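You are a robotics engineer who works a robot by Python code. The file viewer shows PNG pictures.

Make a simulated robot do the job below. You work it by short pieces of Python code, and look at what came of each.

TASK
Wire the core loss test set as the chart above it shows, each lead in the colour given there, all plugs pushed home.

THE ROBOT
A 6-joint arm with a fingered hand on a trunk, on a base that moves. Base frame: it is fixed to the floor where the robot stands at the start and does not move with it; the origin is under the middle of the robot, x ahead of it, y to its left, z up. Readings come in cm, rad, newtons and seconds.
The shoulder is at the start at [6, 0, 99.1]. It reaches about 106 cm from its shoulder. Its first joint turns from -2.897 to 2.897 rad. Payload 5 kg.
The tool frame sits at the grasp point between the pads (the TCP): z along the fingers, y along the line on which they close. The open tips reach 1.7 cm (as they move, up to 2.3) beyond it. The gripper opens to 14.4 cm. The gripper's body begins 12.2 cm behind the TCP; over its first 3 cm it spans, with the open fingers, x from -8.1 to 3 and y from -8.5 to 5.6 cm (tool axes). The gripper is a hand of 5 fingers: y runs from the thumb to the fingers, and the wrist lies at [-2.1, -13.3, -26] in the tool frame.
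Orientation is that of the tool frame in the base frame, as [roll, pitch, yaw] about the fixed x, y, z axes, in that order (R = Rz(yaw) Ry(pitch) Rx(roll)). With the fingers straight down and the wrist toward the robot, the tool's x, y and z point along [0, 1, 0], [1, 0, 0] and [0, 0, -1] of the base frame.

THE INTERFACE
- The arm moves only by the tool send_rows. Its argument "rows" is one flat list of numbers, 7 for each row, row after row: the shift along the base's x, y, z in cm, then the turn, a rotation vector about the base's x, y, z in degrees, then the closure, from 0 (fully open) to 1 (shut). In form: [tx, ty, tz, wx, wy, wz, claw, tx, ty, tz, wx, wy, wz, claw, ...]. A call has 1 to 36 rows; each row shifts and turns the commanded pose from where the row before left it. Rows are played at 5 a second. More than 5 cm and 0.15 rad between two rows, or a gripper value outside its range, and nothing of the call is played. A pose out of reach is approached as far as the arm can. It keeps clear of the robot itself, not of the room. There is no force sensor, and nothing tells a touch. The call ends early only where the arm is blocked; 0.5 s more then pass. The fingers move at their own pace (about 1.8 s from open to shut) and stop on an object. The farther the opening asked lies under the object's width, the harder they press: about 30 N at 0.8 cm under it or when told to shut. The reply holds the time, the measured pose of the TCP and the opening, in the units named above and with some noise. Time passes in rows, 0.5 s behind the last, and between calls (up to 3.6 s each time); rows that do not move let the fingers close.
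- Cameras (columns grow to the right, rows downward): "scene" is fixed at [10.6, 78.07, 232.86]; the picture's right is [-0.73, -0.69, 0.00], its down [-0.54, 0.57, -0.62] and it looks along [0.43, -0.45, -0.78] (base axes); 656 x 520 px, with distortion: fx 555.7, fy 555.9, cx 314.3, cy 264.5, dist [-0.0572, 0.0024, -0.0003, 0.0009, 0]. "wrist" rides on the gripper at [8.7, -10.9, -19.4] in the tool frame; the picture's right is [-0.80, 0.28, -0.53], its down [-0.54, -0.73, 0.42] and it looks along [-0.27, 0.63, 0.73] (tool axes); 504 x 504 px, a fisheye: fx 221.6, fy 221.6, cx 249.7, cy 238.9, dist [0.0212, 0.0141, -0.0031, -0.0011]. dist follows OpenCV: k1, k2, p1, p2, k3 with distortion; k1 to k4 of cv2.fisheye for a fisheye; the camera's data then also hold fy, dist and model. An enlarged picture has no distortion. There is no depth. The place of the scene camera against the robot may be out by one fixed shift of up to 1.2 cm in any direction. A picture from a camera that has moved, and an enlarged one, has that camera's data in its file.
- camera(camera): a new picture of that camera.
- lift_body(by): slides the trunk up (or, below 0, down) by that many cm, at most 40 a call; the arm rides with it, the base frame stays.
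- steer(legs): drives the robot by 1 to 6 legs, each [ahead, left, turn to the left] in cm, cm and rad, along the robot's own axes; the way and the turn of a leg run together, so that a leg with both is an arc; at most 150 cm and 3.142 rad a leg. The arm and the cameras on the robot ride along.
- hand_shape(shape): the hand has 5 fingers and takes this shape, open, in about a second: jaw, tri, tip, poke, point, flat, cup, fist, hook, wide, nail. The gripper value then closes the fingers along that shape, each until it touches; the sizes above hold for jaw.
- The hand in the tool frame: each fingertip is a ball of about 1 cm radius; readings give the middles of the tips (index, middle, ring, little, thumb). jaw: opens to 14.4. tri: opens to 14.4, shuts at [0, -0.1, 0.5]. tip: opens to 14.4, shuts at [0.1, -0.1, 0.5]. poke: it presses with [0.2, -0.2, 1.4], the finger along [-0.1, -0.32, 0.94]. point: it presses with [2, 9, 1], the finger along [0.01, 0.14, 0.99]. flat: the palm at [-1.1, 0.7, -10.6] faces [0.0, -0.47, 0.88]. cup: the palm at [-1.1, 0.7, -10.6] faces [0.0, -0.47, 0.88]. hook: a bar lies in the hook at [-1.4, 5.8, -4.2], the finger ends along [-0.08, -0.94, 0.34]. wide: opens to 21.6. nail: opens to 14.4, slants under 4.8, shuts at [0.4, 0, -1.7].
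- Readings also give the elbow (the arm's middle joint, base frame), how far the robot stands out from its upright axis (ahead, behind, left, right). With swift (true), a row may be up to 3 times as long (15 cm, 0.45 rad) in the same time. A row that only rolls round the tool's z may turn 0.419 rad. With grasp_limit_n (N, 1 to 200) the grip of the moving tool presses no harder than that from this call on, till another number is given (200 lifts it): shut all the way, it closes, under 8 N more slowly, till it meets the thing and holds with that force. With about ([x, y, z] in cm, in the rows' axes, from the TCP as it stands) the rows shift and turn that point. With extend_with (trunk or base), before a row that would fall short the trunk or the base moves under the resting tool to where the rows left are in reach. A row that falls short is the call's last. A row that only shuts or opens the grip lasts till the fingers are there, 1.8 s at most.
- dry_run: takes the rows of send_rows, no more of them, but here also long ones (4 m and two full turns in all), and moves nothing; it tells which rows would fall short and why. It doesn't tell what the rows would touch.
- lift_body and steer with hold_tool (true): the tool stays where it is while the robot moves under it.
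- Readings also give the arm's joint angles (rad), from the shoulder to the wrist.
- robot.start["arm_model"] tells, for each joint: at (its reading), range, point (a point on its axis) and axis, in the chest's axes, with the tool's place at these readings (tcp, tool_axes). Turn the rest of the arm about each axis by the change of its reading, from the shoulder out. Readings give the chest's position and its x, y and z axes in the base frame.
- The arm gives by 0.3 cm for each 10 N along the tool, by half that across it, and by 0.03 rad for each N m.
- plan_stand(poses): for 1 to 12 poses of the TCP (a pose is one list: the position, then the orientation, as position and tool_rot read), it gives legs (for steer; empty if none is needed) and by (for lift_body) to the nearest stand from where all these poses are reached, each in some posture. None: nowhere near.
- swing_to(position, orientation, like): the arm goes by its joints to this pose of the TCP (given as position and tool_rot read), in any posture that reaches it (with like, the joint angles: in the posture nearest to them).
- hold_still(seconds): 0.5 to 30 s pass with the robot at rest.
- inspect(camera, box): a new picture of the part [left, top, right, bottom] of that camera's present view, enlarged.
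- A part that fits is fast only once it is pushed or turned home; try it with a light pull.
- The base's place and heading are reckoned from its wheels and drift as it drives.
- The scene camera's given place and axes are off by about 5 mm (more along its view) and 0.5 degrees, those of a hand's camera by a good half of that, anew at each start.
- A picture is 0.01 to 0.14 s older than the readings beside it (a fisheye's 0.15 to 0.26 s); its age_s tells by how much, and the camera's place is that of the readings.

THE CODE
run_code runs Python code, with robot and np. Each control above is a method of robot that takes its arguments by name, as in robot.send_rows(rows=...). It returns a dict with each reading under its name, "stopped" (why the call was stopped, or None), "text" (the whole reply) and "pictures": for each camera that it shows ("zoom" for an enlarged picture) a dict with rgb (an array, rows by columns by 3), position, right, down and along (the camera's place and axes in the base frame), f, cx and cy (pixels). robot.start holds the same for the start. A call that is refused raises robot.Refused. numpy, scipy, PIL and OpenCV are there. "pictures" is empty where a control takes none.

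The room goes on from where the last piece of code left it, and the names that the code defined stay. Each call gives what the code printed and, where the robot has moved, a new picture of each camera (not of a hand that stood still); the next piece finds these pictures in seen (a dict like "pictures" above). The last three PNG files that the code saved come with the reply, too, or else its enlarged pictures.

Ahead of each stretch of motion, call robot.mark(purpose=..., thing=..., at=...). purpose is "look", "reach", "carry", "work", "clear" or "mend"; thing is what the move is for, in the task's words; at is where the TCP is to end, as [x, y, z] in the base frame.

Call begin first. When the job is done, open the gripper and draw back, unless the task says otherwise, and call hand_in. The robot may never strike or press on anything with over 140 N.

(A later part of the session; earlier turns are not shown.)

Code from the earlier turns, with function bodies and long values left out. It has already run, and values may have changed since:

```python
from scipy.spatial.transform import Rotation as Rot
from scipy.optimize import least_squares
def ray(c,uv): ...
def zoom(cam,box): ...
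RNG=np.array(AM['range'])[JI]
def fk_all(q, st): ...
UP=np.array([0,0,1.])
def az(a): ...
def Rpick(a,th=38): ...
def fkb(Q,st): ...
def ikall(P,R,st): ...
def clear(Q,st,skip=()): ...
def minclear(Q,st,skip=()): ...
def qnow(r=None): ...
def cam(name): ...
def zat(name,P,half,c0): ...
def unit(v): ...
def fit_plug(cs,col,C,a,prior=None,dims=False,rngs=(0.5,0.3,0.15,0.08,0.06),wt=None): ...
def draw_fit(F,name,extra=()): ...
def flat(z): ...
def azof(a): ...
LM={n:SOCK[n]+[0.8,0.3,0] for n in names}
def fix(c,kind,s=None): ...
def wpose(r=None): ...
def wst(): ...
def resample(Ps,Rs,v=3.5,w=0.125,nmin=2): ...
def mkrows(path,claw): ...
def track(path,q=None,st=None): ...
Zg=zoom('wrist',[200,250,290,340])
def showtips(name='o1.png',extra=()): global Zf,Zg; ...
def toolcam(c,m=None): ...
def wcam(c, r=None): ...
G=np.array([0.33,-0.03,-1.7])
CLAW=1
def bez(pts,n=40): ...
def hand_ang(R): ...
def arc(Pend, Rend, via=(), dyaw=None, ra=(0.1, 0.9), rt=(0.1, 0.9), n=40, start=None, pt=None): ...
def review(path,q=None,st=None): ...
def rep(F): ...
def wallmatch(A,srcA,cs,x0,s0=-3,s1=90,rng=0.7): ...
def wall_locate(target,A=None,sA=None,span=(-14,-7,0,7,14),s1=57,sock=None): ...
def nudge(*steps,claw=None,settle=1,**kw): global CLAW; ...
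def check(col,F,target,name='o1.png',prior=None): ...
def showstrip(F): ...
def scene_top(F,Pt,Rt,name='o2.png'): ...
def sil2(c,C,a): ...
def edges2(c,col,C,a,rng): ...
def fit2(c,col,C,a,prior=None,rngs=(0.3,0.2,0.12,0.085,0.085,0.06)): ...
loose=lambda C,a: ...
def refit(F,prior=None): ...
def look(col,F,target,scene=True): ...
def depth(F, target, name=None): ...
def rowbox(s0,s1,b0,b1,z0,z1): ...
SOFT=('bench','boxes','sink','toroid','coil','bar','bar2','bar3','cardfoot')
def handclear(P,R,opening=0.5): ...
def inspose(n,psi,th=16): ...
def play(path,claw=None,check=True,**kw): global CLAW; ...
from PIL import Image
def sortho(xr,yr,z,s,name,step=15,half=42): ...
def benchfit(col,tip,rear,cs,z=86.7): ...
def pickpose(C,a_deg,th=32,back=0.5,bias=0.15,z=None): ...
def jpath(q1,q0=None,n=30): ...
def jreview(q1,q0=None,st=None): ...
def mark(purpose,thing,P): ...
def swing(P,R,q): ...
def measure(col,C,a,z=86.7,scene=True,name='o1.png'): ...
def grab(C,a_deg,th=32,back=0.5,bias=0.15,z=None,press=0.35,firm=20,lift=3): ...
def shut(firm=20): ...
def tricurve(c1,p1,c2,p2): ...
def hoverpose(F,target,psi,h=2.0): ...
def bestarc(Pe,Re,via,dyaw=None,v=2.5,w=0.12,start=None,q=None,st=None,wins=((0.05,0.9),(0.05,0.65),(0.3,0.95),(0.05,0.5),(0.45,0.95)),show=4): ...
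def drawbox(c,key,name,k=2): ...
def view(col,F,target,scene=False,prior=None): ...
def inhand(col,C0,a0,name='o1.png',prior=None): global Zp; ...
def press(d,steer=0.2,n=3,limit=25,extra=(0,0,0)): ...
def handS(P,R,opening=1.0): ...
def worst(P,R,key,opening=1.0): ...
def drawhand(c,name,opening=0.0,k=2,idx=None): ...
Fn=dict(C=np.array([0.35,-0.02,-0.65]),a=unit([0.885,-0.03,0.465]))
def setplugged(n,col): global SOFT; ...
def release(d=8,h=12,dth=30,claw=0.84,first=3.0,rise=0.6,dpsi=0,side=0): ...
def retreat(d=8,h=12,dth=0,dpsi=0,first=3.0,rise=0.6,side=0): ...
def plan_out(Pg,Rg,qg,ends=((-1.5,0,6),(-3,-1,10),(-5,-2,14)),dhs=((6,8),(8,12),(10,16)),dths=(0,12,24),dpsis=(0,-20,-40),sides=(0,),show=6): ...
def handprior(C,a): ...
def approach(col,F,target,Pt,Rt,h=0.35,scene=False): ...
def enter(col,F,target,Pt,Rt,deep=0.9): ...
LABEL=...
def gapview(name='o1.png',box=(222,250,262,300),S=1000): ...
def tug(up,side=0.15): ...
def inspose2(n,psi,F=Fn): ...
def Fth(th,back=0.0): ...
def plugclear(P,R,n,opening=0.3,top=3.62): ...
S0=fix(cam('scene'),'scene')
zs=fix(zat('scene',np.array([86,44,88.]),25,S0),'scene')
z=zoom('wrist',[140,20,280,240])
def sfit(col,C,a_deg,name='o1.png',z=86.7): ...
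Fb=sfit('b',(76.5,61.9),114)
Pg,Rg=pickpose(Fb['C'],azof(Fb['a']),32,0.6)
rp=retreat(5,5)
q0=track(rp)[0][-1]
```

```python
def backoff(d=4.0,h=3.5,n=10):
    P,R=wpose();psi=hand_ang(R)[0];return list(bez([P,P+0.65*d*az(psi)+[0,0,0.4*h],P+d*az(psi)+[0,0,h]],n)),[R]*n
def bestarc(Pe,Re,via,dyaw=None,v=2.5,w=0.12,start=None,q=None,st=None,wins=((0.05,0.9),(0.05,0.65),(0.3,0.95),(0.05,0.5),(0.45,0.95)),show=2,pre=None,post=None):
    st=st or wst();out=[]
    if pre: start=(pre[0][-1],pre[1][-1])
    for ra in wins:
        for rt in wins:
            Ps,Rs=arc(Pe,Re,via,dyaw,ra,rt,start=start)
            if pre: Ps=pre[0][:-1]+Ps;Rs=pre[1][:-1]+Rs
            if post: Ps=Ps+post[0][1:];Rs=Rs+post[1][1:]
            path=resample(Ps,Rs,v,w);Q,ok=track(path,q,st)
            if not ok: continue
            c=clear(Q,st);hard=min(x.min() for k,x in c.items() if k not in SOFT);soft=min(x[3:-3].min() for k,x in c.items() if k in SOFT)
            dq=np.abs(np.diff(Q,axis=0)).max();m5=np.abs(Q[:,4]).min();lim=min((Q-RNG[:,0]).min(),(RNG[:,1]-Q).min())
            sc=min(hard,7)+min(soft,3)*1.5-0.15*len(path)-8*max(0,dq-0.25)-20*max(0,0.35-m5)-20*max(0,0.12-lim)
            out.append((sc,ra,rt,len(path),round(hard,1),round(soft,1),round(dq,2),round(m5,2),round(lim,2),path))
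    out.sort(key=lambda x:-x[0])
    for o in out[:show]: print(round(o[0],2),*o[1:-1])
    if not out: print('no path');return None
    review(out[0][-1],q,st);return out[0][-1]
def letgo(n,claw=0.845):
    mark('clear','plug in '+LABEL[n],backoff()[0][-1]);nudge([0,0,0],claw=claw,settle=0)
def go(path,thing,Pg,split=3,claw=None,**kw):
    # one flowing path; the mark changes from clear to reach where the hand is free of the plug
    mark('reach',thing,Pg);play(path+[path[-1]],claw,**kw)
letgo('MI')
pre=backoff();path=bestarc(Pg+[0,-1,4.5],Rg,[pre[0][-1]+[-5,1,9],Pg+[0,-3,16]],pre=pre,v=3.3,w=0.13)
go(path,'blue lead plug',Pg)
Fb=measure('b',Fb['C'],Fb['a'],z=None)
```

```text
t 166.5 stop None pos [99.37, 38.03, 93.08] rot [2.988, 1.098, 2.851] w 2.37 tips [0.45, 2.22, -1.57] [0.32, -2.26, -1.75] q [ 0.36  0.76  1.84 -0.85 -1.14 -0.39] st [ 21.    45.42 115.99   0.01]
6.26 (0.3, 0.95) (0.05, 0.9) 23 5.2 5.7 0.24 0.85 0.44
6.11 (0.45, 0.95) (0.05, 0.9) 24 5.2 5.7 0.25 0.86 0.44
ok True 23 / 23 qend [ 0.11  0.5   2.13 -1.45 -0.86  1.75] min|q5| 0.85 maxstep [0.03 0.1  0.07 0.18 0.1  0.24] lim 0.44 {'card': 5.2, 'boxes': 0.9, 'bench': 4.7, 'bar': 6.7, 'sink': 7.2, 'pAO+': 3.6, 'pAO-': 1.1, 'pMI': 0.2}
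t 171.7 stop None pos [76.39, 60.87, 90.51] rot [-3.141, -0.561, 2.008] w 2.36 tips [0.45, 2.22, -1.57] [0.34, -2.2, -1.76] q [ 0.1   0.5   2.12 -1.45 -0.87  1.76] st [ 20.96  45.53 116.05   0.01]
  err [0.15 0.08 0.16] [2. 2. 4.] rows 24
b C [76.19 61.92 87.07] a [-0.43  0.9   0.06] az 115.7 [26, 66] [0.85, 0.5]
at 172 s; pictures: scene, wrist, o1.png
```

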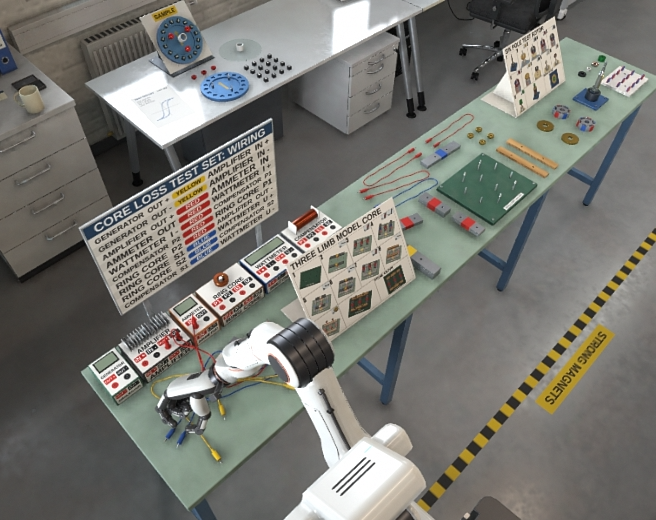

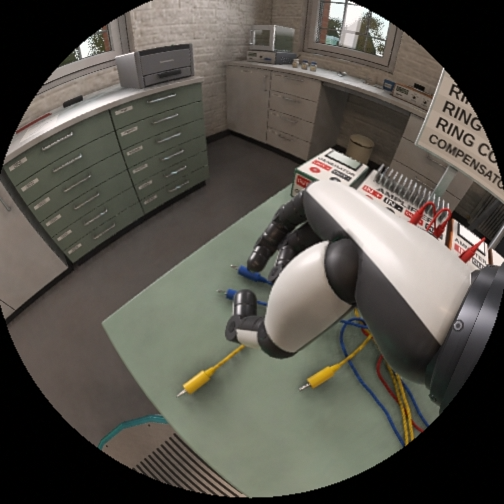

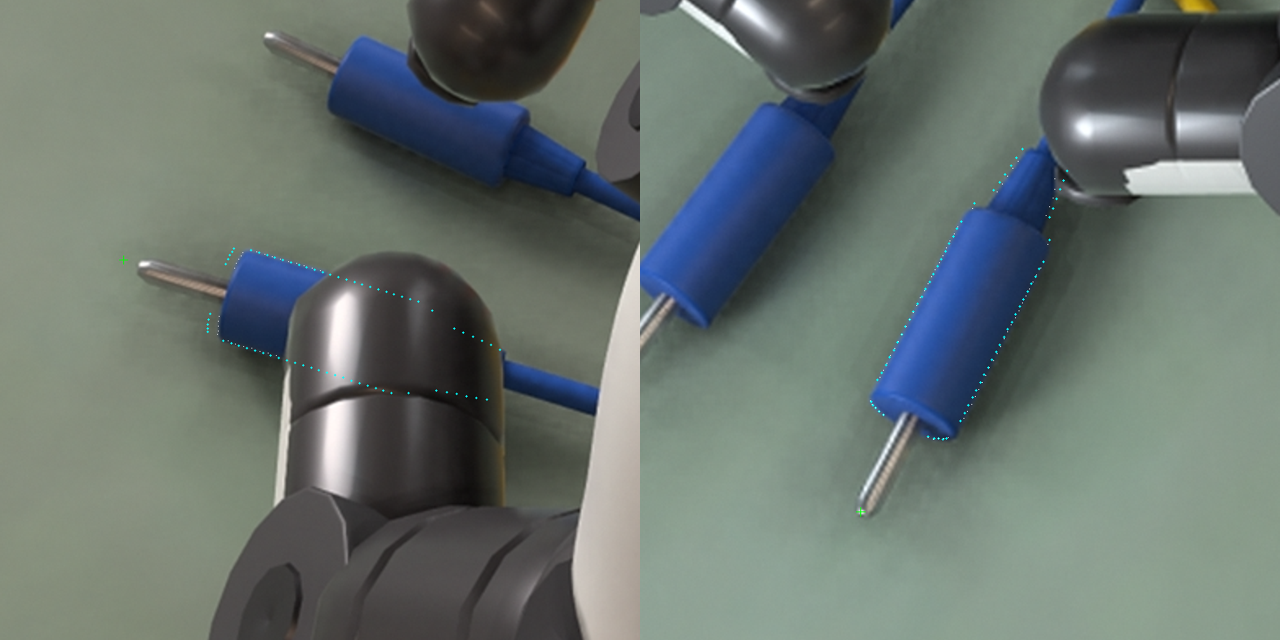

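```python
Fw=fit_plug(Fb['cs'][:1],'b',[76.38,61.85,86.7],Fb['a']*[1,1,0],flat(86.7));print(Fw['C'],azof(Fw['a']))
Cp=(Fw['C']+np.array([76.38,61.85,86.7]))/2
grab(Cp,115,32,0.6,0.2)
showtips('o2.png',extra=[Cp+2.75*az(115)])
Ft=fit2(toolcam(Zg),'b',wpose()[1].T@(Cp-wpose()[0]),wpose()[1].T@az(115),lambda C,a:[((wpose()[0]+wpose()[1]@C)[2]-86.7)/0.1,(wpose()[1]@a)[2]/0.02]);rep(Ft)
```

```text
[76.39 61.95 86.7 ] 114.89273735865984
t 173.2 stop None pos [76.38, 61.88, 86.24] rot [3.122, -0.549, 2.019] w 2.29 tips [0.46, 1.94, -1.84] [0.34, -2.2, -1.76] q [ 0.08  0.61  2.11 -1.31 -0.85  1.58] st [ 20.92  45.47 116.     0.01]
  err [0.18 0.06 0.74] [ -1. -19.   2.] rows 5
C [ 0.4   0.08 -0.27] a [ 0.85 -0.    0.52] theta 31.5 tip [2.74 0.08 1.16] rms 0.28 {'side': 47, 'rel': 12, 'pin': 5, 'tip': 1, 'front': 18, 'frontp': 11, 'rear': 2, 'rearin': 17} [ 3.54 -2.98  2.22 -0.12]
at 173 s; pictures: scene, wrist, o2.png
```

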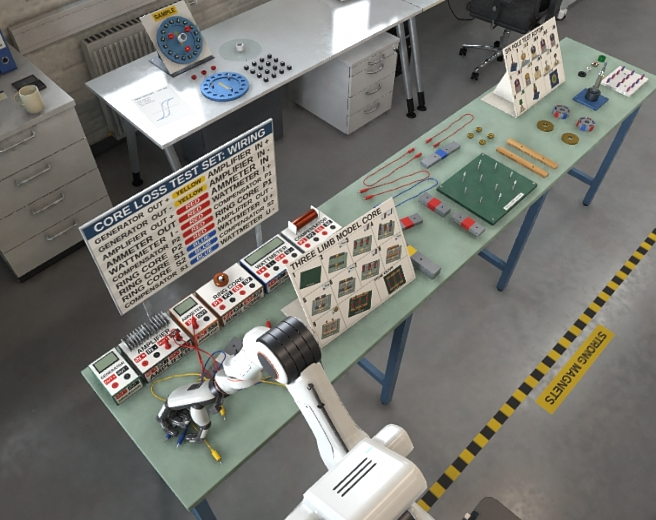

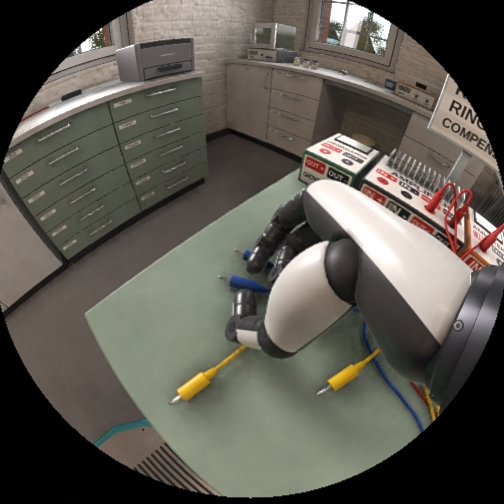

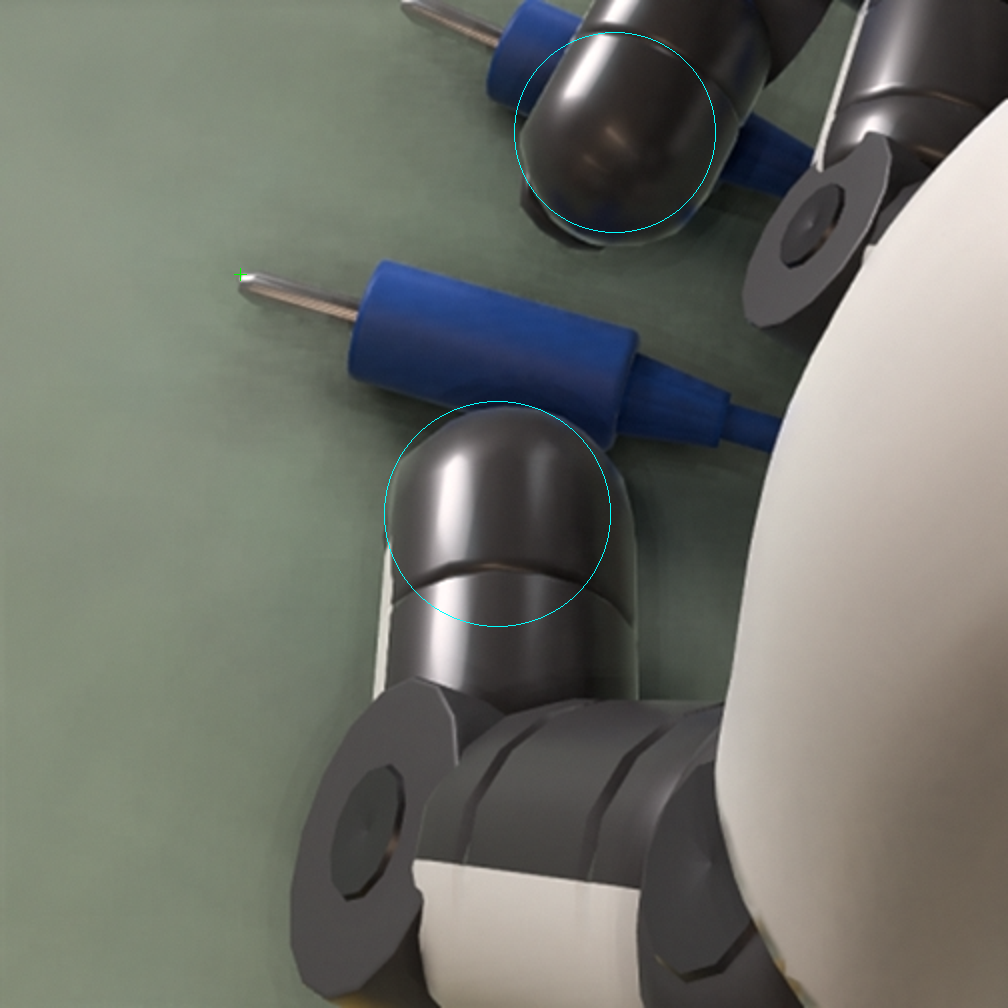

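```python
P,R=wpose();nudge(-0.3*R[:,1]*[1,1,0]+0.1*az(115),claw=0.845,settle=2)
showtips('o2.png',extra=[Cp+2.75*az(115)])
```

```text
t 173.9 stop None pos [76.27, 61.89, 86.23] rot [3.111, -0.547, 2.022] w 2.12 tips [0.39, 2.1, -1.6] [0.34, -2.2, -1.76] q [ 0.09  0.61  2.12 -1.29 -0.85  1.56] st [ 20.9   45.45 115.99   0.01]
at 174 s; pictures: scene, wrist, o2.png
```

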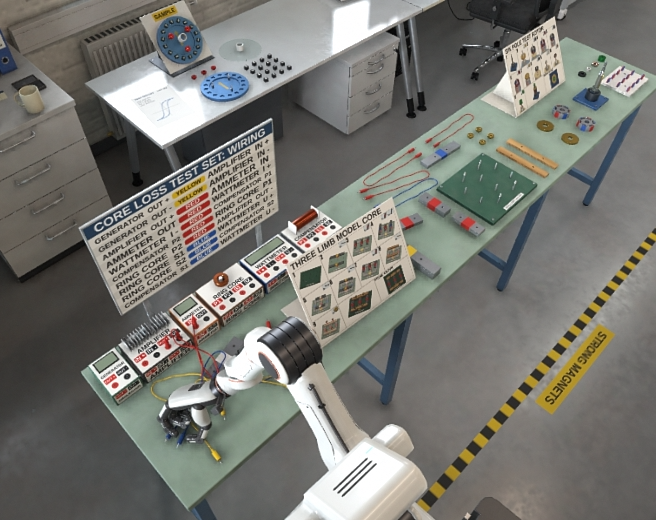

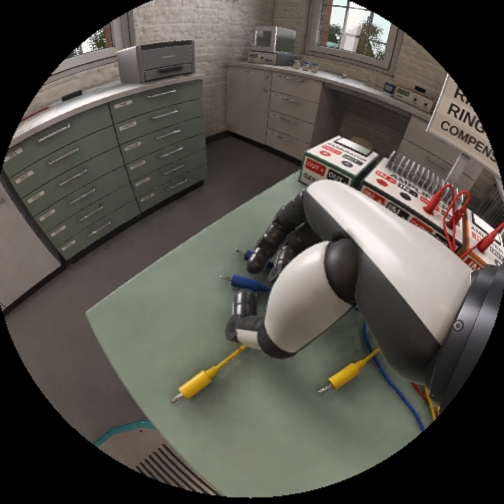

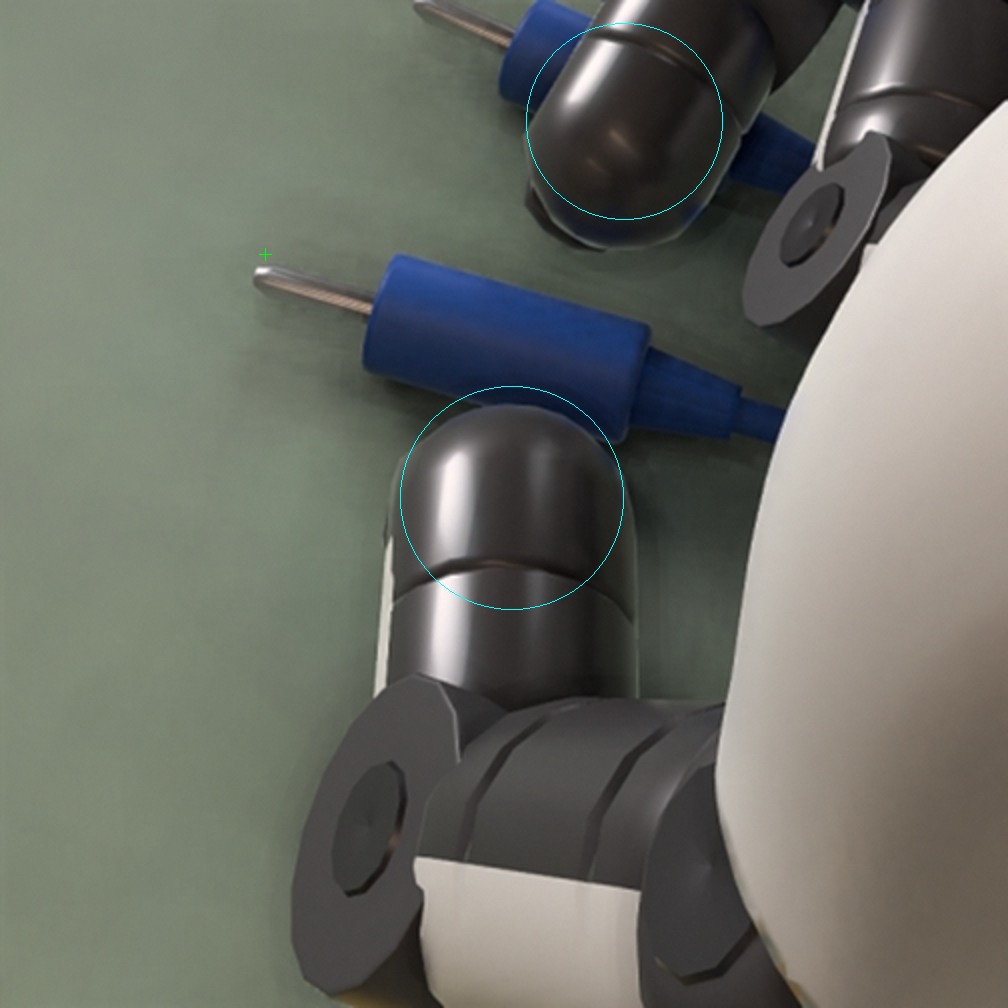

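```python
P,R=wpose();cT=toolcam(Zg);up_t=R.T@UP
def tool_onbench(c,uv,zc=86.7):
    P,R=wpose();o,d=ray(c,uv);u=R.T@UP;t=(zc-P[2]-o@u)/(d@u);return o+t*d
for nm,uv in (('tip',(255,272)),('ntip',(413,3)),('nfront',(520,50)),('nrear',(735,135))): print(nm,tool_onbench(cT,np.array(uv)/2))
S0=fix(cam('scene'),'scene');zs=fix(zat('scene',Cp+[1,-1,1],27,S0),'scene');Image.fromarray(zs['rgb']).resize((984,781),Image.BICUBIC).save('o1.png')
```

```text
tip [2.64 0.22 1.06]
ntip [2.25 4.05 0.94]
nfront [1.11 3.79 0.24]
nrear [-1.06  3.43 -1.09]
at 174 s; pictures: o1.png
```

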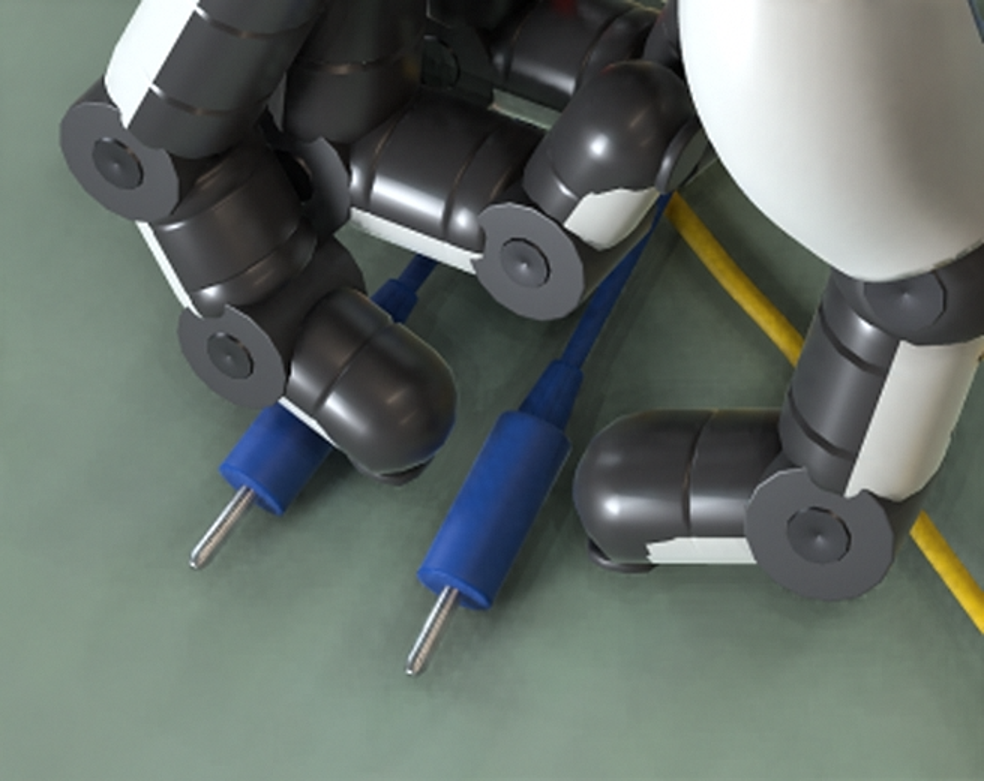

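```python
P,R=wpose();ty=-unit(R[:,1]*[1,1,0])
mark('mend','blue lead plug',P+0.9*ty)
nudge(0.1*ty+0.55*UP,0.4*ty+0.25*UP,0.3*ty-0.3*UP,-0.35*UP,claw=0.845,settle=1)
mark('reach','blue lead plug',P+0.9*ty)
shut(15)
showtips('o2.png')
```

```text
t 175.1 stop None pos [75.57, 61.57, 86.19] rot [3.119, -0.55, 2.017] w 2.44 tips [0.26, 2.26, -1.67] [0.34, -2.2, -1.76] q [ 0.09  0.6   2.14 -1.29 -0.85  1.56] st [ 20.95  45.46 115.99   0.01]
t 176.9 stop None pos [75.39, 61.52, 85.98] rot [3.123, -0.552, 2.015] w 0.48 tips [0.51, 1.0, -1.63] [0.27, -1.73, -1.76] q [ 0.09  0.6   2.14 -1.29 -0.85  1.56] st [ 20.94  45.45 115.98   0.01]
t 177.7 stop None pos [75.37, 61.56, 86.01] rot [3.124, -0.549, 2.017] w 0.34 tips [0.51, 1.0, -1.63] [0.26, -1.68, -1.65] q [ 0.09  0.6   2.14 -1.29 -0.85  1.56] st [ 20.93  45.46 115.98   0.01]
at 178 s; pictures: scene, wrist, o2.png
```

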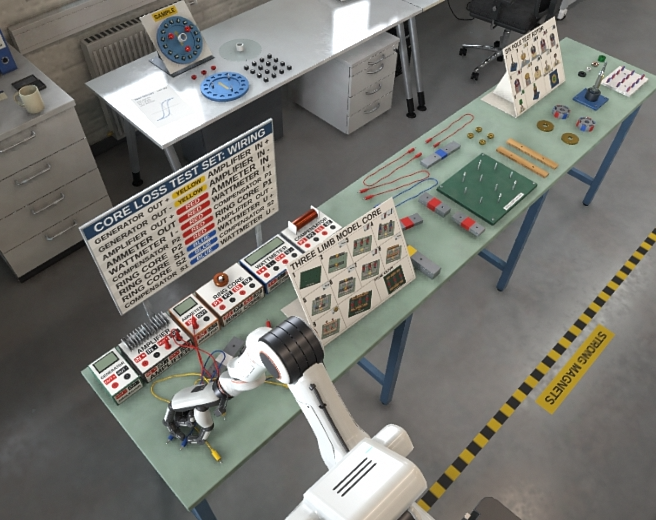

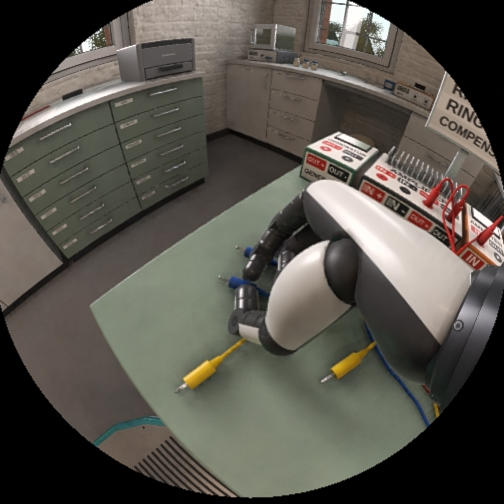

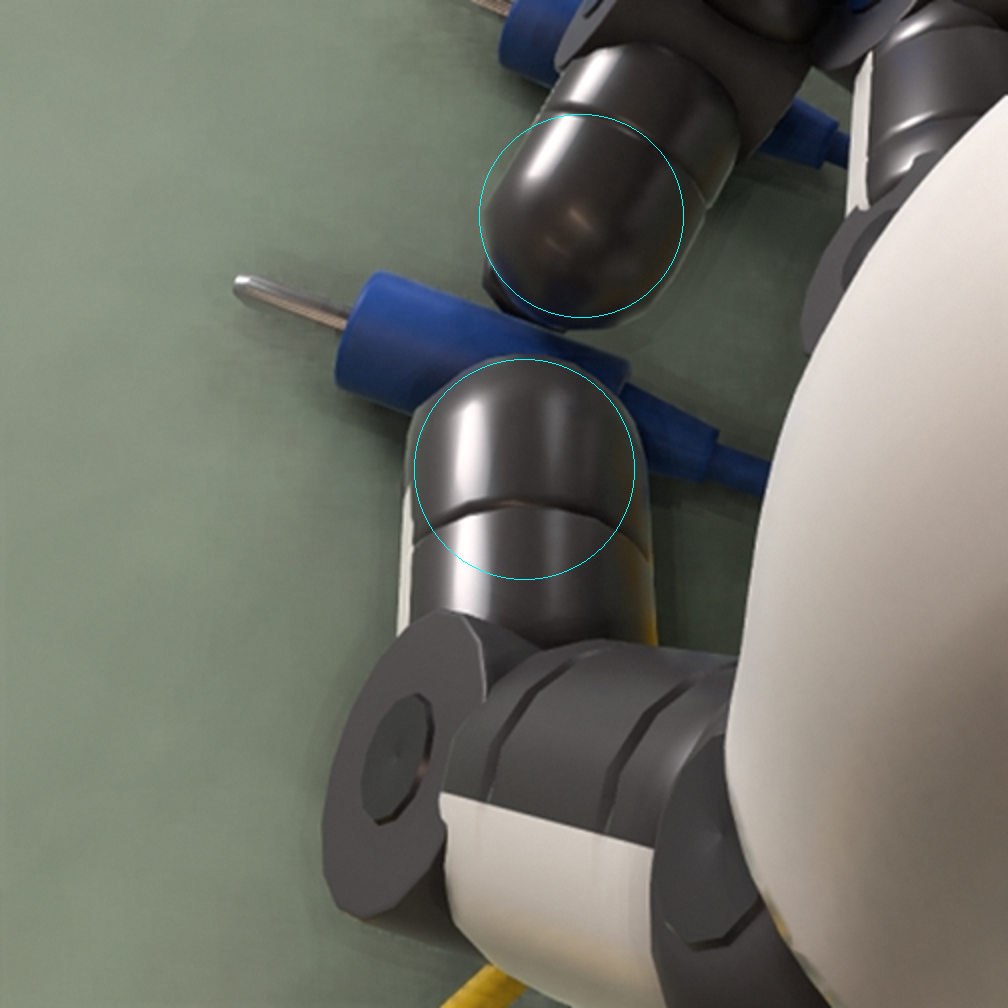

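```python
nudge([0,0,.8],[0,0,.8],[0,0,.8],[0,0,.6],claw=1.0,settle=1)
F=inhand('b',[0.45,-0.2,-0.5],Fn['a'])
```

```text
t 179.0 stop None pos [75.23, 61.36, 88.69] rot [-3.134, -0.554, 1.997] w 0.31 tips [0.47, 1.17, -1.51] [0.26, -1.68, -1.65] q [ 0.09  0.53  2.15 -1.38 -0.84  1.68] st [ 20.96  45.55 116.     0.01]
C [ 0.46 -0.14 -0.35] a [0.85 0.01 0.53] theta 32.1 tip [ 2.79 -0.1   1.11] rms 0.11 {'side': 32, 'rel': 9, 'pin': 14, 'tip': 1, 'front': 18, 'frontp': 11, 'rear': 1, 'rearin': 1} [ 1.91  3.15  2.27 -0.13]
at 179 s; pictures: scene, wrist, o1.png
```

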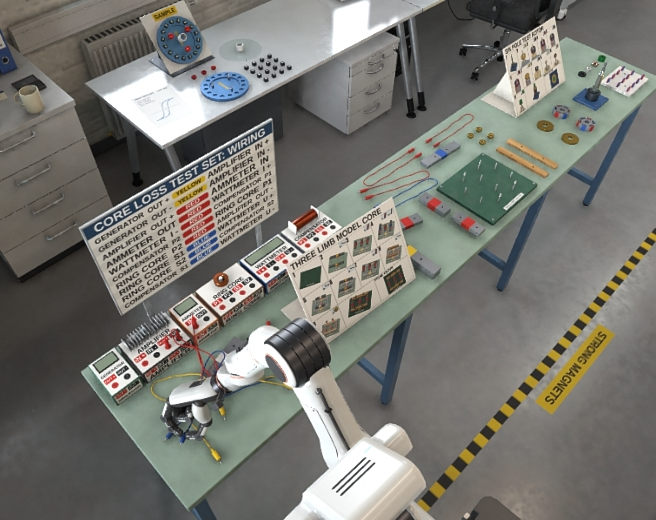

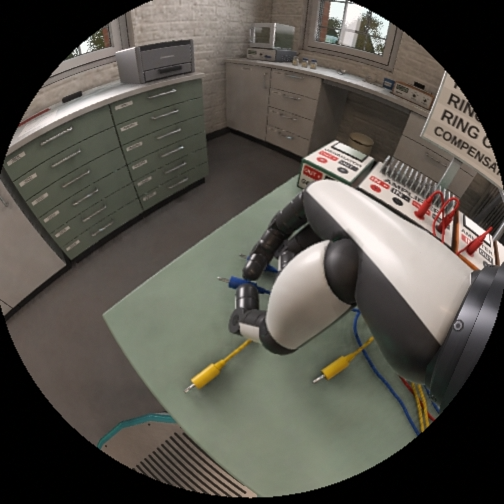

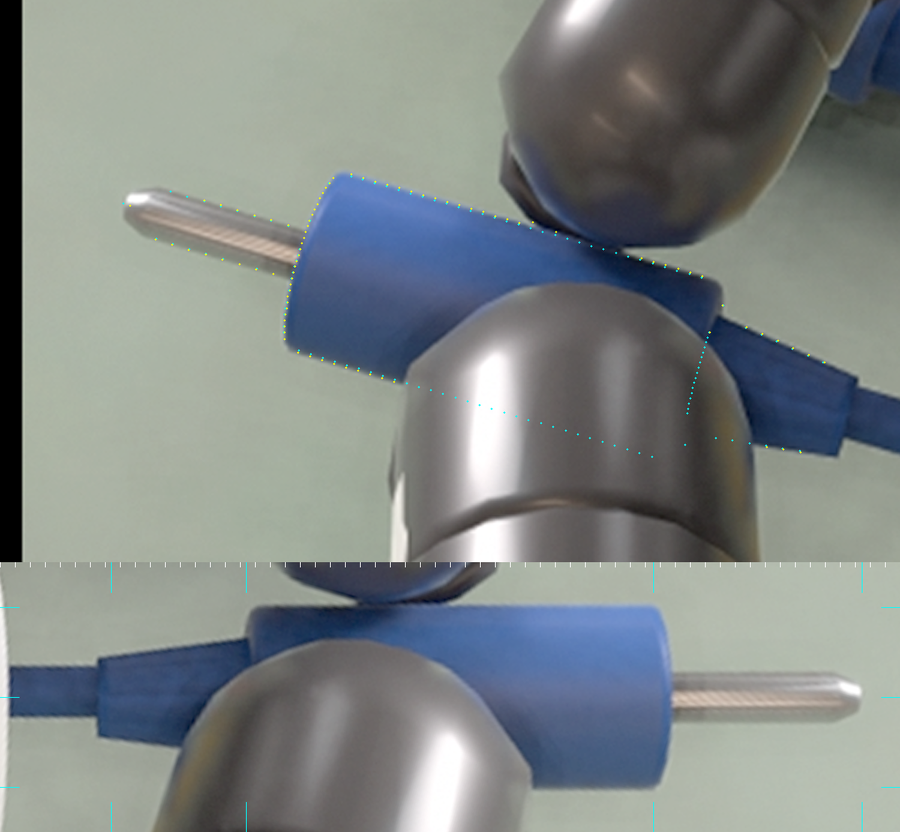

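```python
P,R=wpose();g0=P+R@G
for end,a_,th in (([58,70,153],115,32),([58,70,153],130,50),([58,70,153],130,10),([56,72,150],130,-20),([60,68,153],130,-40)):
    Re=Rpick(a_,th);Pe=np.array(end,float);print(end,a_,th)
    path=bestarc(Pe,Re,[g0+[-2,2,14],Pe+[4,-3,-22]],v=3.5,w=0.12,show=1)
```

```text
[58, 70, 153] 115 32
no path
[58, 70, 153] 130 50
no path
[58, 70, 153] 130 10
no path
[56, 72, 150] 130 -20
no path
[60, 68, 153] 130 -40
no path
at 179 s; pictures: none, as the robot has not moved
```

```python
Re=Rpick(115,32);Pe=np.array([58,70,153.]);Ps,Rs=arc(Pe,Re,[g0+[-2,2,14],Pe+[4,-3,-22]]);path=resample(Ps,Rs,3.5,.12);Q,ok=track(path);print(len(Q),len(path),Q[::2],path[len(Q)-1][0])
for end in ([58,70,153],[65,85,148],[70,90,145],[70,45,152]):
  for a_,th in ((115,32),(115,70),(115,0),(115,-40),(150,-58),(180,-58)):
    print(end,a_,th,[q.round(1).tolist() for q in ikall(np.array(end,float),Rpick(a_,th),wst())])
```

```text
13 23 [[ 0.09  0.5   2.16 -1.41 -0.84  1.71]
 [ 0.07  0.34  2.21 -1.52 -0.85  1.87]
 [ 0.05  0.16  2.25 -1.65 -0.87  2.09]
 [ 0.03 -0.01  2.26 -1.77 -0.92  2.32]
 [ 0.01 -0.16  2.24 -1.88 -1.    2.55]
 [-0.01 -0.28  2.19 -1.96 -1.1   2.78]
 [-0.04 -0.36  2.11 -2.   -1.22  2.98]] [ 64.53  66.75 126.13]
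[58, 70, 153] 115 32 [[-0.2, -0.3, 1.4, -2.0, -1.8, -2.5], [-0.2, -0.3, 1.4, 0.0, 1.8, -0.5]]
[58, 70, 153] 115 70 [[0.1, -0.4, 1.8, -1.3, -1.8, -2.6], [0.1, -0.4, 1.8, 0.7, 1.8, -0.6]]
[58, 70, 153] 115 0 [[-0.7, -0.2, 1.2, -2.7, -1.9, -2.3], [-0.7, -0.2, 1.2, -0.8, 1.9, -0.4]]
[58, 70, 153] 115 -40 [[-1.2, -0.1, 1.2, -1.7, 2.2, -0.6]]
[58, 70, 153] 150 -58 [[-1.3, -0.5, 1.6, 2.6, -1.6, -2.9], [-1.3, -0.5, 1.6, -1.5, 1.6, -0.7]]
[58, 70, 153] 180 -58 [[-0.8, -0.7, 1.8, -0.4, 1.1, -1.4]]
[65, 85, 148] 115 32 [[-0.5, -0.1, 1.3, -2.3, -1.4, -2.5], [-0.5, -0.1, 1.3, -0.0, 1.4, -0.1]]
[65, 85, 148] 115 70 [[-0.3, -0.2, 1.8, -1.5, -1.2, -2.9], [-0.3, -0.2, 1.8, 0.9, 1.2, -0.4]]
[65, 85, 148] 115 0 [[-0.9, 0.1, 1.0, -2.8, -1.8, -2.2], [-0.9, 0.1, 1.0, -0.8, 1.8, -0.2]]
[65, 85, 148] 115 -40 [[-1.2, 0.4, 0.7, -1.7, 2.2, -0.6]]
[65, 85, 148] 150 -58 [[-1.2, -0.1, 1.4, 2.6, -1.4, -2.8], [-1.2, -0.1, 1.4, -1.4, 1.4, -0.5]]
[65, 85, 148] 180 -58 [[-1.0, -0.3, 1.7, -0.6, 0.8, -1.0]]
[70, 90, 145] 115 32 [[-0.6, 0.1, 1.2, -2.4, -1.3, -2.5], [-0.6, 0.1, 1.2, 0.0, 1.3, -0.1]]
[70, 90, 145] 115 70 [[-0.4, -0.0, 1.7, -1.5, -1.1, -3.0], [-0.4, -0.0, 1.7, 1.0, 1.1, -0.4]]
[70, 90, 145] 115 0 [[-0.9, 0.3, 0.8, -2.9, -1.7, -2.2], [-0.9, 0.3, 0.8, -0.8, 1.7, -0.2]]
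[70, 90, 145] 115 -40 [[-1.1, 0.7, 0.3, -1.7, 2.3, -0.8], [-1.1, 0.8, 0.1, -1.8, 2.3, -0.9]]
[70, 90, 145] 150 -58 [[-1.2, 0.1, 1.3, 2.5, -1.3, -2.8], [-1.2, 0.1, 1.3, -1.4, 1.3, -0.4]]
[70, 90, 145] 180 -58 [[-0.9, -0.2, 1.6, -0.5, 0.7, -1.0]]
[70, 45, 152] 115 32 [[0.5, 0.1, 1.0, -1.4, -2.4, -2.6], [0.5, 0.1, 1.0, -0.0, 2.4, -1.3]]
[70, 45, 152] 115 70 [[0.6, 0.2, 1.3, -0.8, -2.6, -2.3], [0.6, 0.2, 1.3, 0.3, 2.6, -1.2]]
[70, 45, 152] 115 0 [[0.3, -0.1, 1.0, -0.3, 2.0, -1.2]]
[70, 45, 152] 115 -40 [[-0.3, -0.4, 1.4, -0.9, 1.5, -0.9]]
[70, 45, 152] 150 -58 [[0.1, -0.6, 1.8, -2.5, -1.1, 1.9], [0.1, -0.6, 1.8, 0.1, 1.1, -1.8]]
[70, 45, 152] 180 -58 [[0.6, -0.4, 1.6, -1.5, -1.8, 1.4], [0.6, -0.4, 1.6, 0.5, 1.8, -2.9]]
at 179 s; pictures: none, as the robot has not moved
```

```python
def posq(target,hook,q0=None,F_=None,st=None,wc=1.0,marg=0.2,qpref=None):
    st=st or wst();q0=qnow() if q0 is None else q0;a=(F_ or F)['a'];sg=np.sign(q0[4]);qp=q0 if qpref is None else qpref
    def res(q):
        p,r,*_=fk_all(q,st);g=p+r@G;u=r.T@unit(np.array(hook)-g)
        return np.r_[(g-target)/2,wc*(u-unit(-a+[0,0,0.5]))*2,(q-qp)*[.5,.3,.3,.6,.6,.6],10*max(0,0.5-sg*q[4])]
    f=least_squares(res,np.clip(q0,RNG[:,0]+marg+.01,RNG[:,1]-marg-.01),bounds=(RNG[:,0]+marg,RNG[:,1]-marg));p,r,*_=fk_all(f.x,st);u=r.T@unit(np.array(hook)-p-r@G)
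    print(target,'q',f.x,'g',p+r@G,'u',u,'off-axis %.0f'%np.degrees(np.arccos(-u@a)),'ang',np.round(hand_ang(r)));return f.x
for t in ([58,70,152],[65,75,152],[68,60,158],[60,55,155],[55,40,152],[72,85,148]):
    for wc in (0.3,1): posq(np.array(t,float),[86,48,98],wc=wc)
```

```text
[ 58.  70. 152.] q [-0.1  -0.88  2.37 -1.15 -0.84  2.18] g [ 58.03  70.03 152.01] u [-0.86 -0.46  0.2 ] off-axis 51 ang [99. 64.]
[ 58.  70. 152.] q [-0.07 -0.86  2.37 -1.21 -0.88  2.65] g [ 58.06  70.06 152.02] u [-0.99 -0.12 -0.01] off-axis 32 ang [88. 75.]
[ 65.  75. 152.] q [-0.25 -0.61  2.22 -1.06 -0.73  2.09] g [ 65.01  75.   151.99] u [-0.9  -0.43  0.03] off-axis 41 ang [96. 67.]
[ 65.  75. 152.] q [-0.34 -0.66  2.27 -1.04 -0.5   2.27] g [ 65.01  74.98 151.97] u [-0.99 -0.12 -0.1 ] off-axis 27 ang [82. 76.]
[ 68.  60. 158.] q [ 0.06 -0.76  2.27 -0.94 -0.63  2.15] g [ 68.01  60.02 158.  ] u [-0.89 -0.42  0.18] off-axis 49 ang [61. 80.]
[ 68.  60. 158.] q [-0.02 -0.78  2.32 -0.81 -0.5   2.36] g [ 68.01  60.02 157.99] u [-1.   -0.09 -0.04] off-axis 30 ang [56. 92.]
[ 60.  55. 155.] q [ 0.4  -1.06  2.37 -1.29 -0.85  2.35] g [ 60.09  55.07 155.05] u [-0.63 -0.54  0.56] off-axis 76 ang [72. 65.]
[ 60.  55. 155.] q [ 0.59 -0.79  2.37 -0.81 -1.51  2.8 ] g [ 60.31  55.23 155.1 ] u [-0.95 -0.27  0.16] off-axis 44 ang [72. 83.]
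[ 55.  40. 152.] q [ 0.49 -0.7   1.64 -2.09 -1.85  1.67] g [ 55.01  40.01 151.97] u [0.27 0.59 0.76] off-axis 130 ang [161. -54.]
[ 55.  40. 152.] q [-0.49 -0.45  1.54 -2.66 -2.66  1.83] g [ 55.21  39.55 151.67] u [-0.63  0.48  0.6 ] off-axis 78 ang [-90.  56.]
[ 72.  85. 148.] q [-0.41 -0.26  1.98 -1.09 -0.66  2.04] g [ 72.    84.99 147.99] u [-0.87 -0.47 -0.11] off-axis 36 ang [105.  60.]
[ 72.  85. 148.] q [-0.45 -0.29  2.01 -1.18 -0.5   2.33] g [ 71.98  84.93 147.96] u [-0.96 -0.2  -0.21] off-axis 22 ang [94. 67.]
at 179 s; pictures: none, as the robot has not moved
```

```python
def fkpath(Qs,st=None,n=40):
    Q=bez(Qs,n);p,r,*_=fkb(Q,st or wst());return list(p),list(r)
def from_now(Ps,Rs):
    # blend out the small model offset so that the path starts at the measured pose
    P,R=wpose();dp=P-Ps[0];dr=Rot.from_matrix(R@Rs[0].T).as_rotvec();n=len(Ps)
    return [p+dp*(1-i/(n-1)) for i,p in enumerate(Ps)],[Rot.from_rotvec(dr*(1-i/(n-1))).as_matrix()@r for i,r in enumerate(Rs)]
def dry(path,claw=None):
    r=robot.dry_run(rows=mkrows(path[:36],CLAW if claw is None else claw));print(r['text'][:500])
qT=np.array([-0.25,-0.61,2.22,-1.06,-0.73,2.09]);q0=qnow()
Ps,Rs=from_now(*fkpath([q0,q0+(qT-q0)*0.66]));path=resample(Ps,Rs,3.0,0.1);review(path);print([p[0].round(0) for p in path[::4]],path[-1][0]);dry(path)
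mark('carry','blue lead, drawn out of the heap',fk_all(qT,wst())[0])
play(path+[path[-1]],1.0,grasp_limit_n=20)
S0=fix(cam('scene'),'scene');Image.fromarray(zat('scene',np.array([80,50,95.]),75,S0)['rgb']).resize((1148,912),Image.BICUBIC).save('o1.png')
F=inhand('b',F['C'],F['a'],None) or F
```

```text
ok True 18 / 18 qend [-0.13 -0.22  2.2  -1.17 -0.77  1.95] min|q5| 0.77 maxstep [0.02 0.05 0.   0.01 0.   0.02] lim 0.37 {'bench': 3.7, 'bar': 7.8}
[array([76., 62., 89.]), array([79., 64., 99.]), array([ 81.,  68., 110.]), array([ 80.,  71., 121.]), array([ 78.,  73., 130.])] [ 77.82  73.43 130.34]
every row is in reach
fingertips at the last pose, as now bent (base frame): [[78.1, 73.0, 132.0], [76.2, 66.6, 134.8], [76.9, 64.3, 134.0], [77.5, 62.5, 133.4], [76.0, 72.1, 130.6]]
t 183.6 stop None pos [77.81, 73.53, 130.11] rot [2.446, -0.569, 2.248] w 0.22 tips [0.51, 1.1, -1.68] [0.28, -1.47, -1.72] q [-0.13 -0.22  2.2  -1.15 -0.78  1.93] st [ 21.03  45.49 116.03   0.01]
  err [-0.01  0.1  -0.23] [ 2. -4.  3.] rows 19
C [ 0.52 -0.11 -0.53] a [0.96 0.07 0.29] theta 16.7 tip [3.14 0.08 0.26] rms 0.33 {'side': 23, 'rel': 9, 'pin': 13, 'tip': 1, 'front': 17, 'frontp': 11, 'rear': 1, 'rearin': 2} [ 3.93  3.15  2.03 -0.06]
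at 184 s; pictures: scene, wrist, o1.png
```

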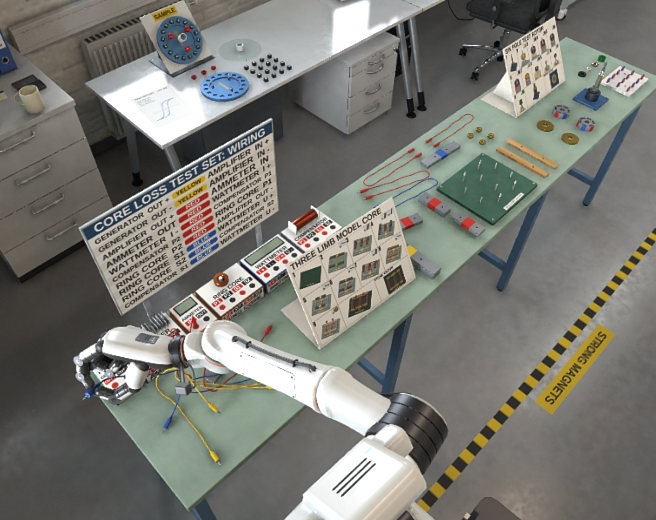

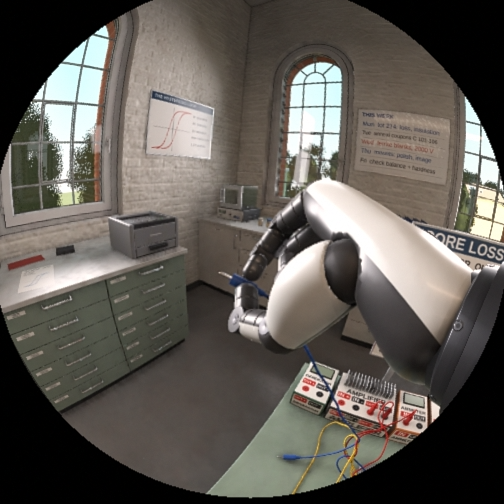

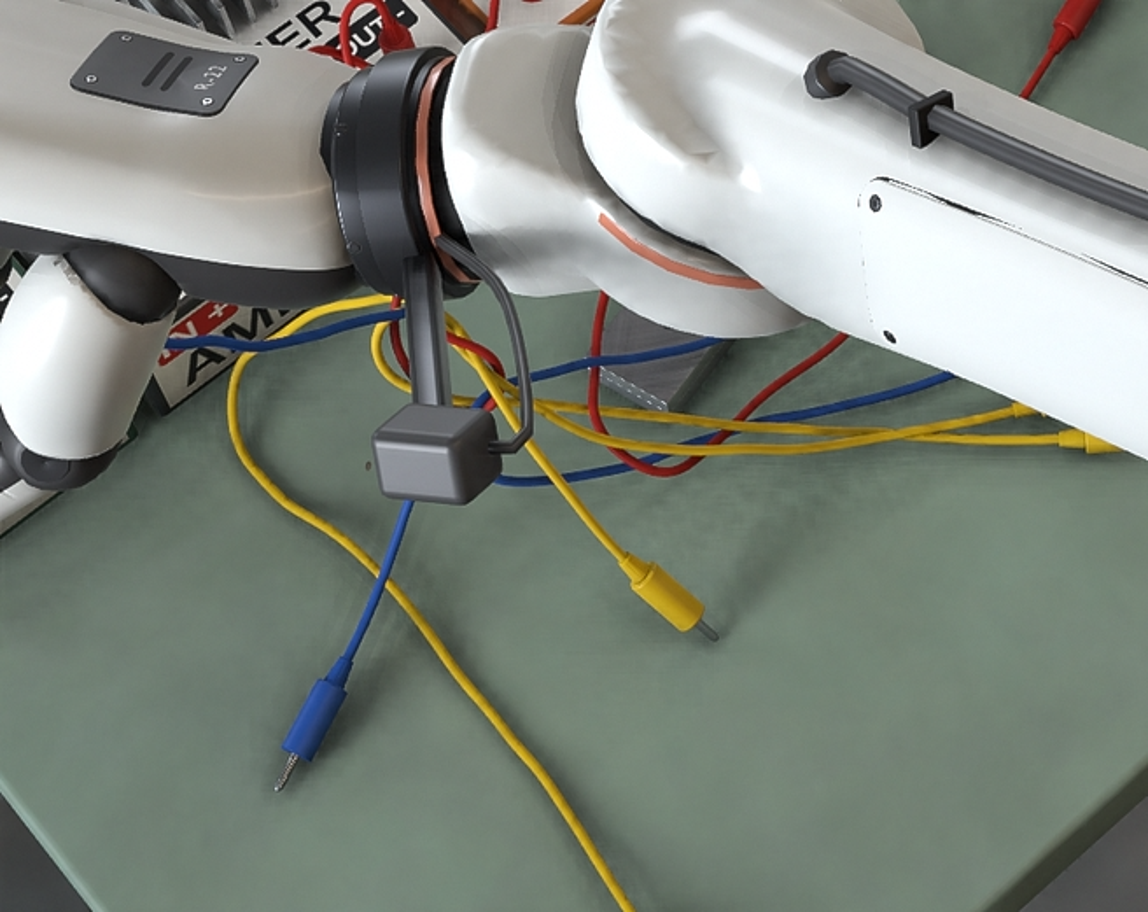

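```python
zA=wcam(zoom('wrist',[280,360,430,500]));Image.fromarray(zA['rgb']).resize((1100,1100),Image.BICUBIC).save('o1.png')
```

```text
at 184 s; pictures: o1.png
```

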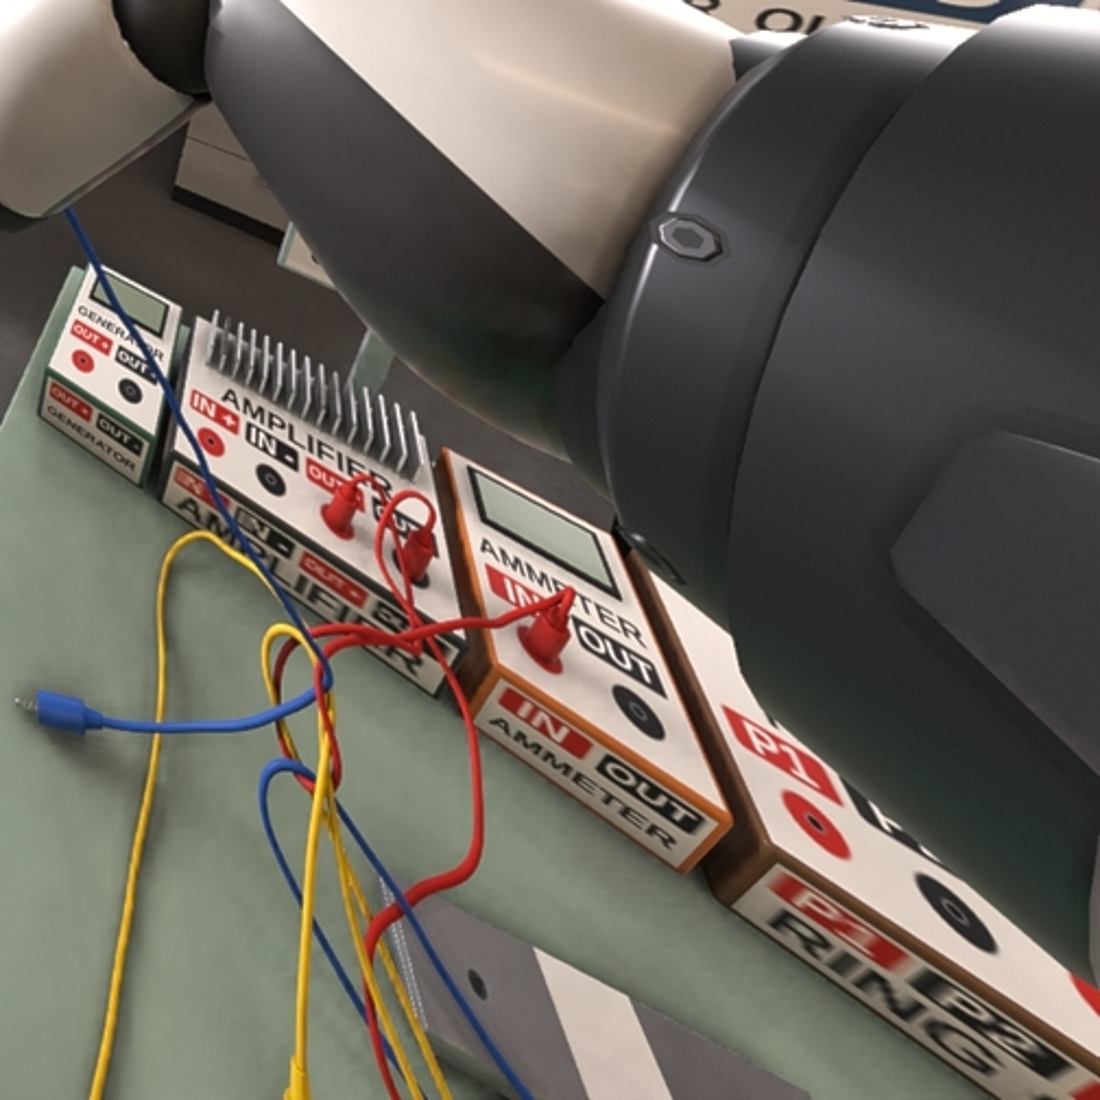

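```python
Ps,Rs=from_now(*fkpath([qnow(),qT]));path=resample(Ps,Rs,2.5,0.1);review(path);dry(path)
play(path+[path[-1]]*3,1.0)
S0=fix(cam('scene'),'scene');Image.fromarray(zat('scene',np.array([75,58,100.]),110,S0)['rgb']).resize((1148,912),Image.BICUBIC).save('o1.png')
F=inhand('b',F['C'],F['a'],None) or F
```

```text
ok True 12 / 12 qend [-0.25 -0.61  2.22 -1.06 -0.73  2.09] min|q5| 0.73 maxstep [0.01 0.04 0.01 0.01 0.   0.02] lim 0.35 {}
every row is in reach
fingertips at the last pose, as now bent (base frame): [[65.7, 75.3, 153.0], [63.8, 68.4, 153.5], [64.9, 66.5, 152.3], [65.7, 65.0, 151.4], [64.0, 74.9, 151.0]]
t 187.1 stop None pos [65.66, 76.54, 151.31] rot [2.03, -0.608, 2.531] w 0.24 tips [0.51, 1.1, -1.68] [0.28, -1.47, -1.72] q [-0.25 -0.61  2.22 -1.06 -0.73  2.09] st [ 20.82  45.4  116.02   0.01]
  err [-0.07  0.11  0.06] [-2.  2. -3.] rows 15
C [ 0.48 -0.07 -0.49] a [0.95 0.07 0.31] theta 17.9 tip [3.09 0.13 0.35] rms 0.32 {'side': 24, 'rel': 8, 'pin': 9, 'tip': 1, 'front': 18, 'frontp': 11, 'rear': 1, 'rearin': 2} [-2.86  6.81  3.39 -0.18]
at 190 s; pictures: scene, wrist, o1.png
```

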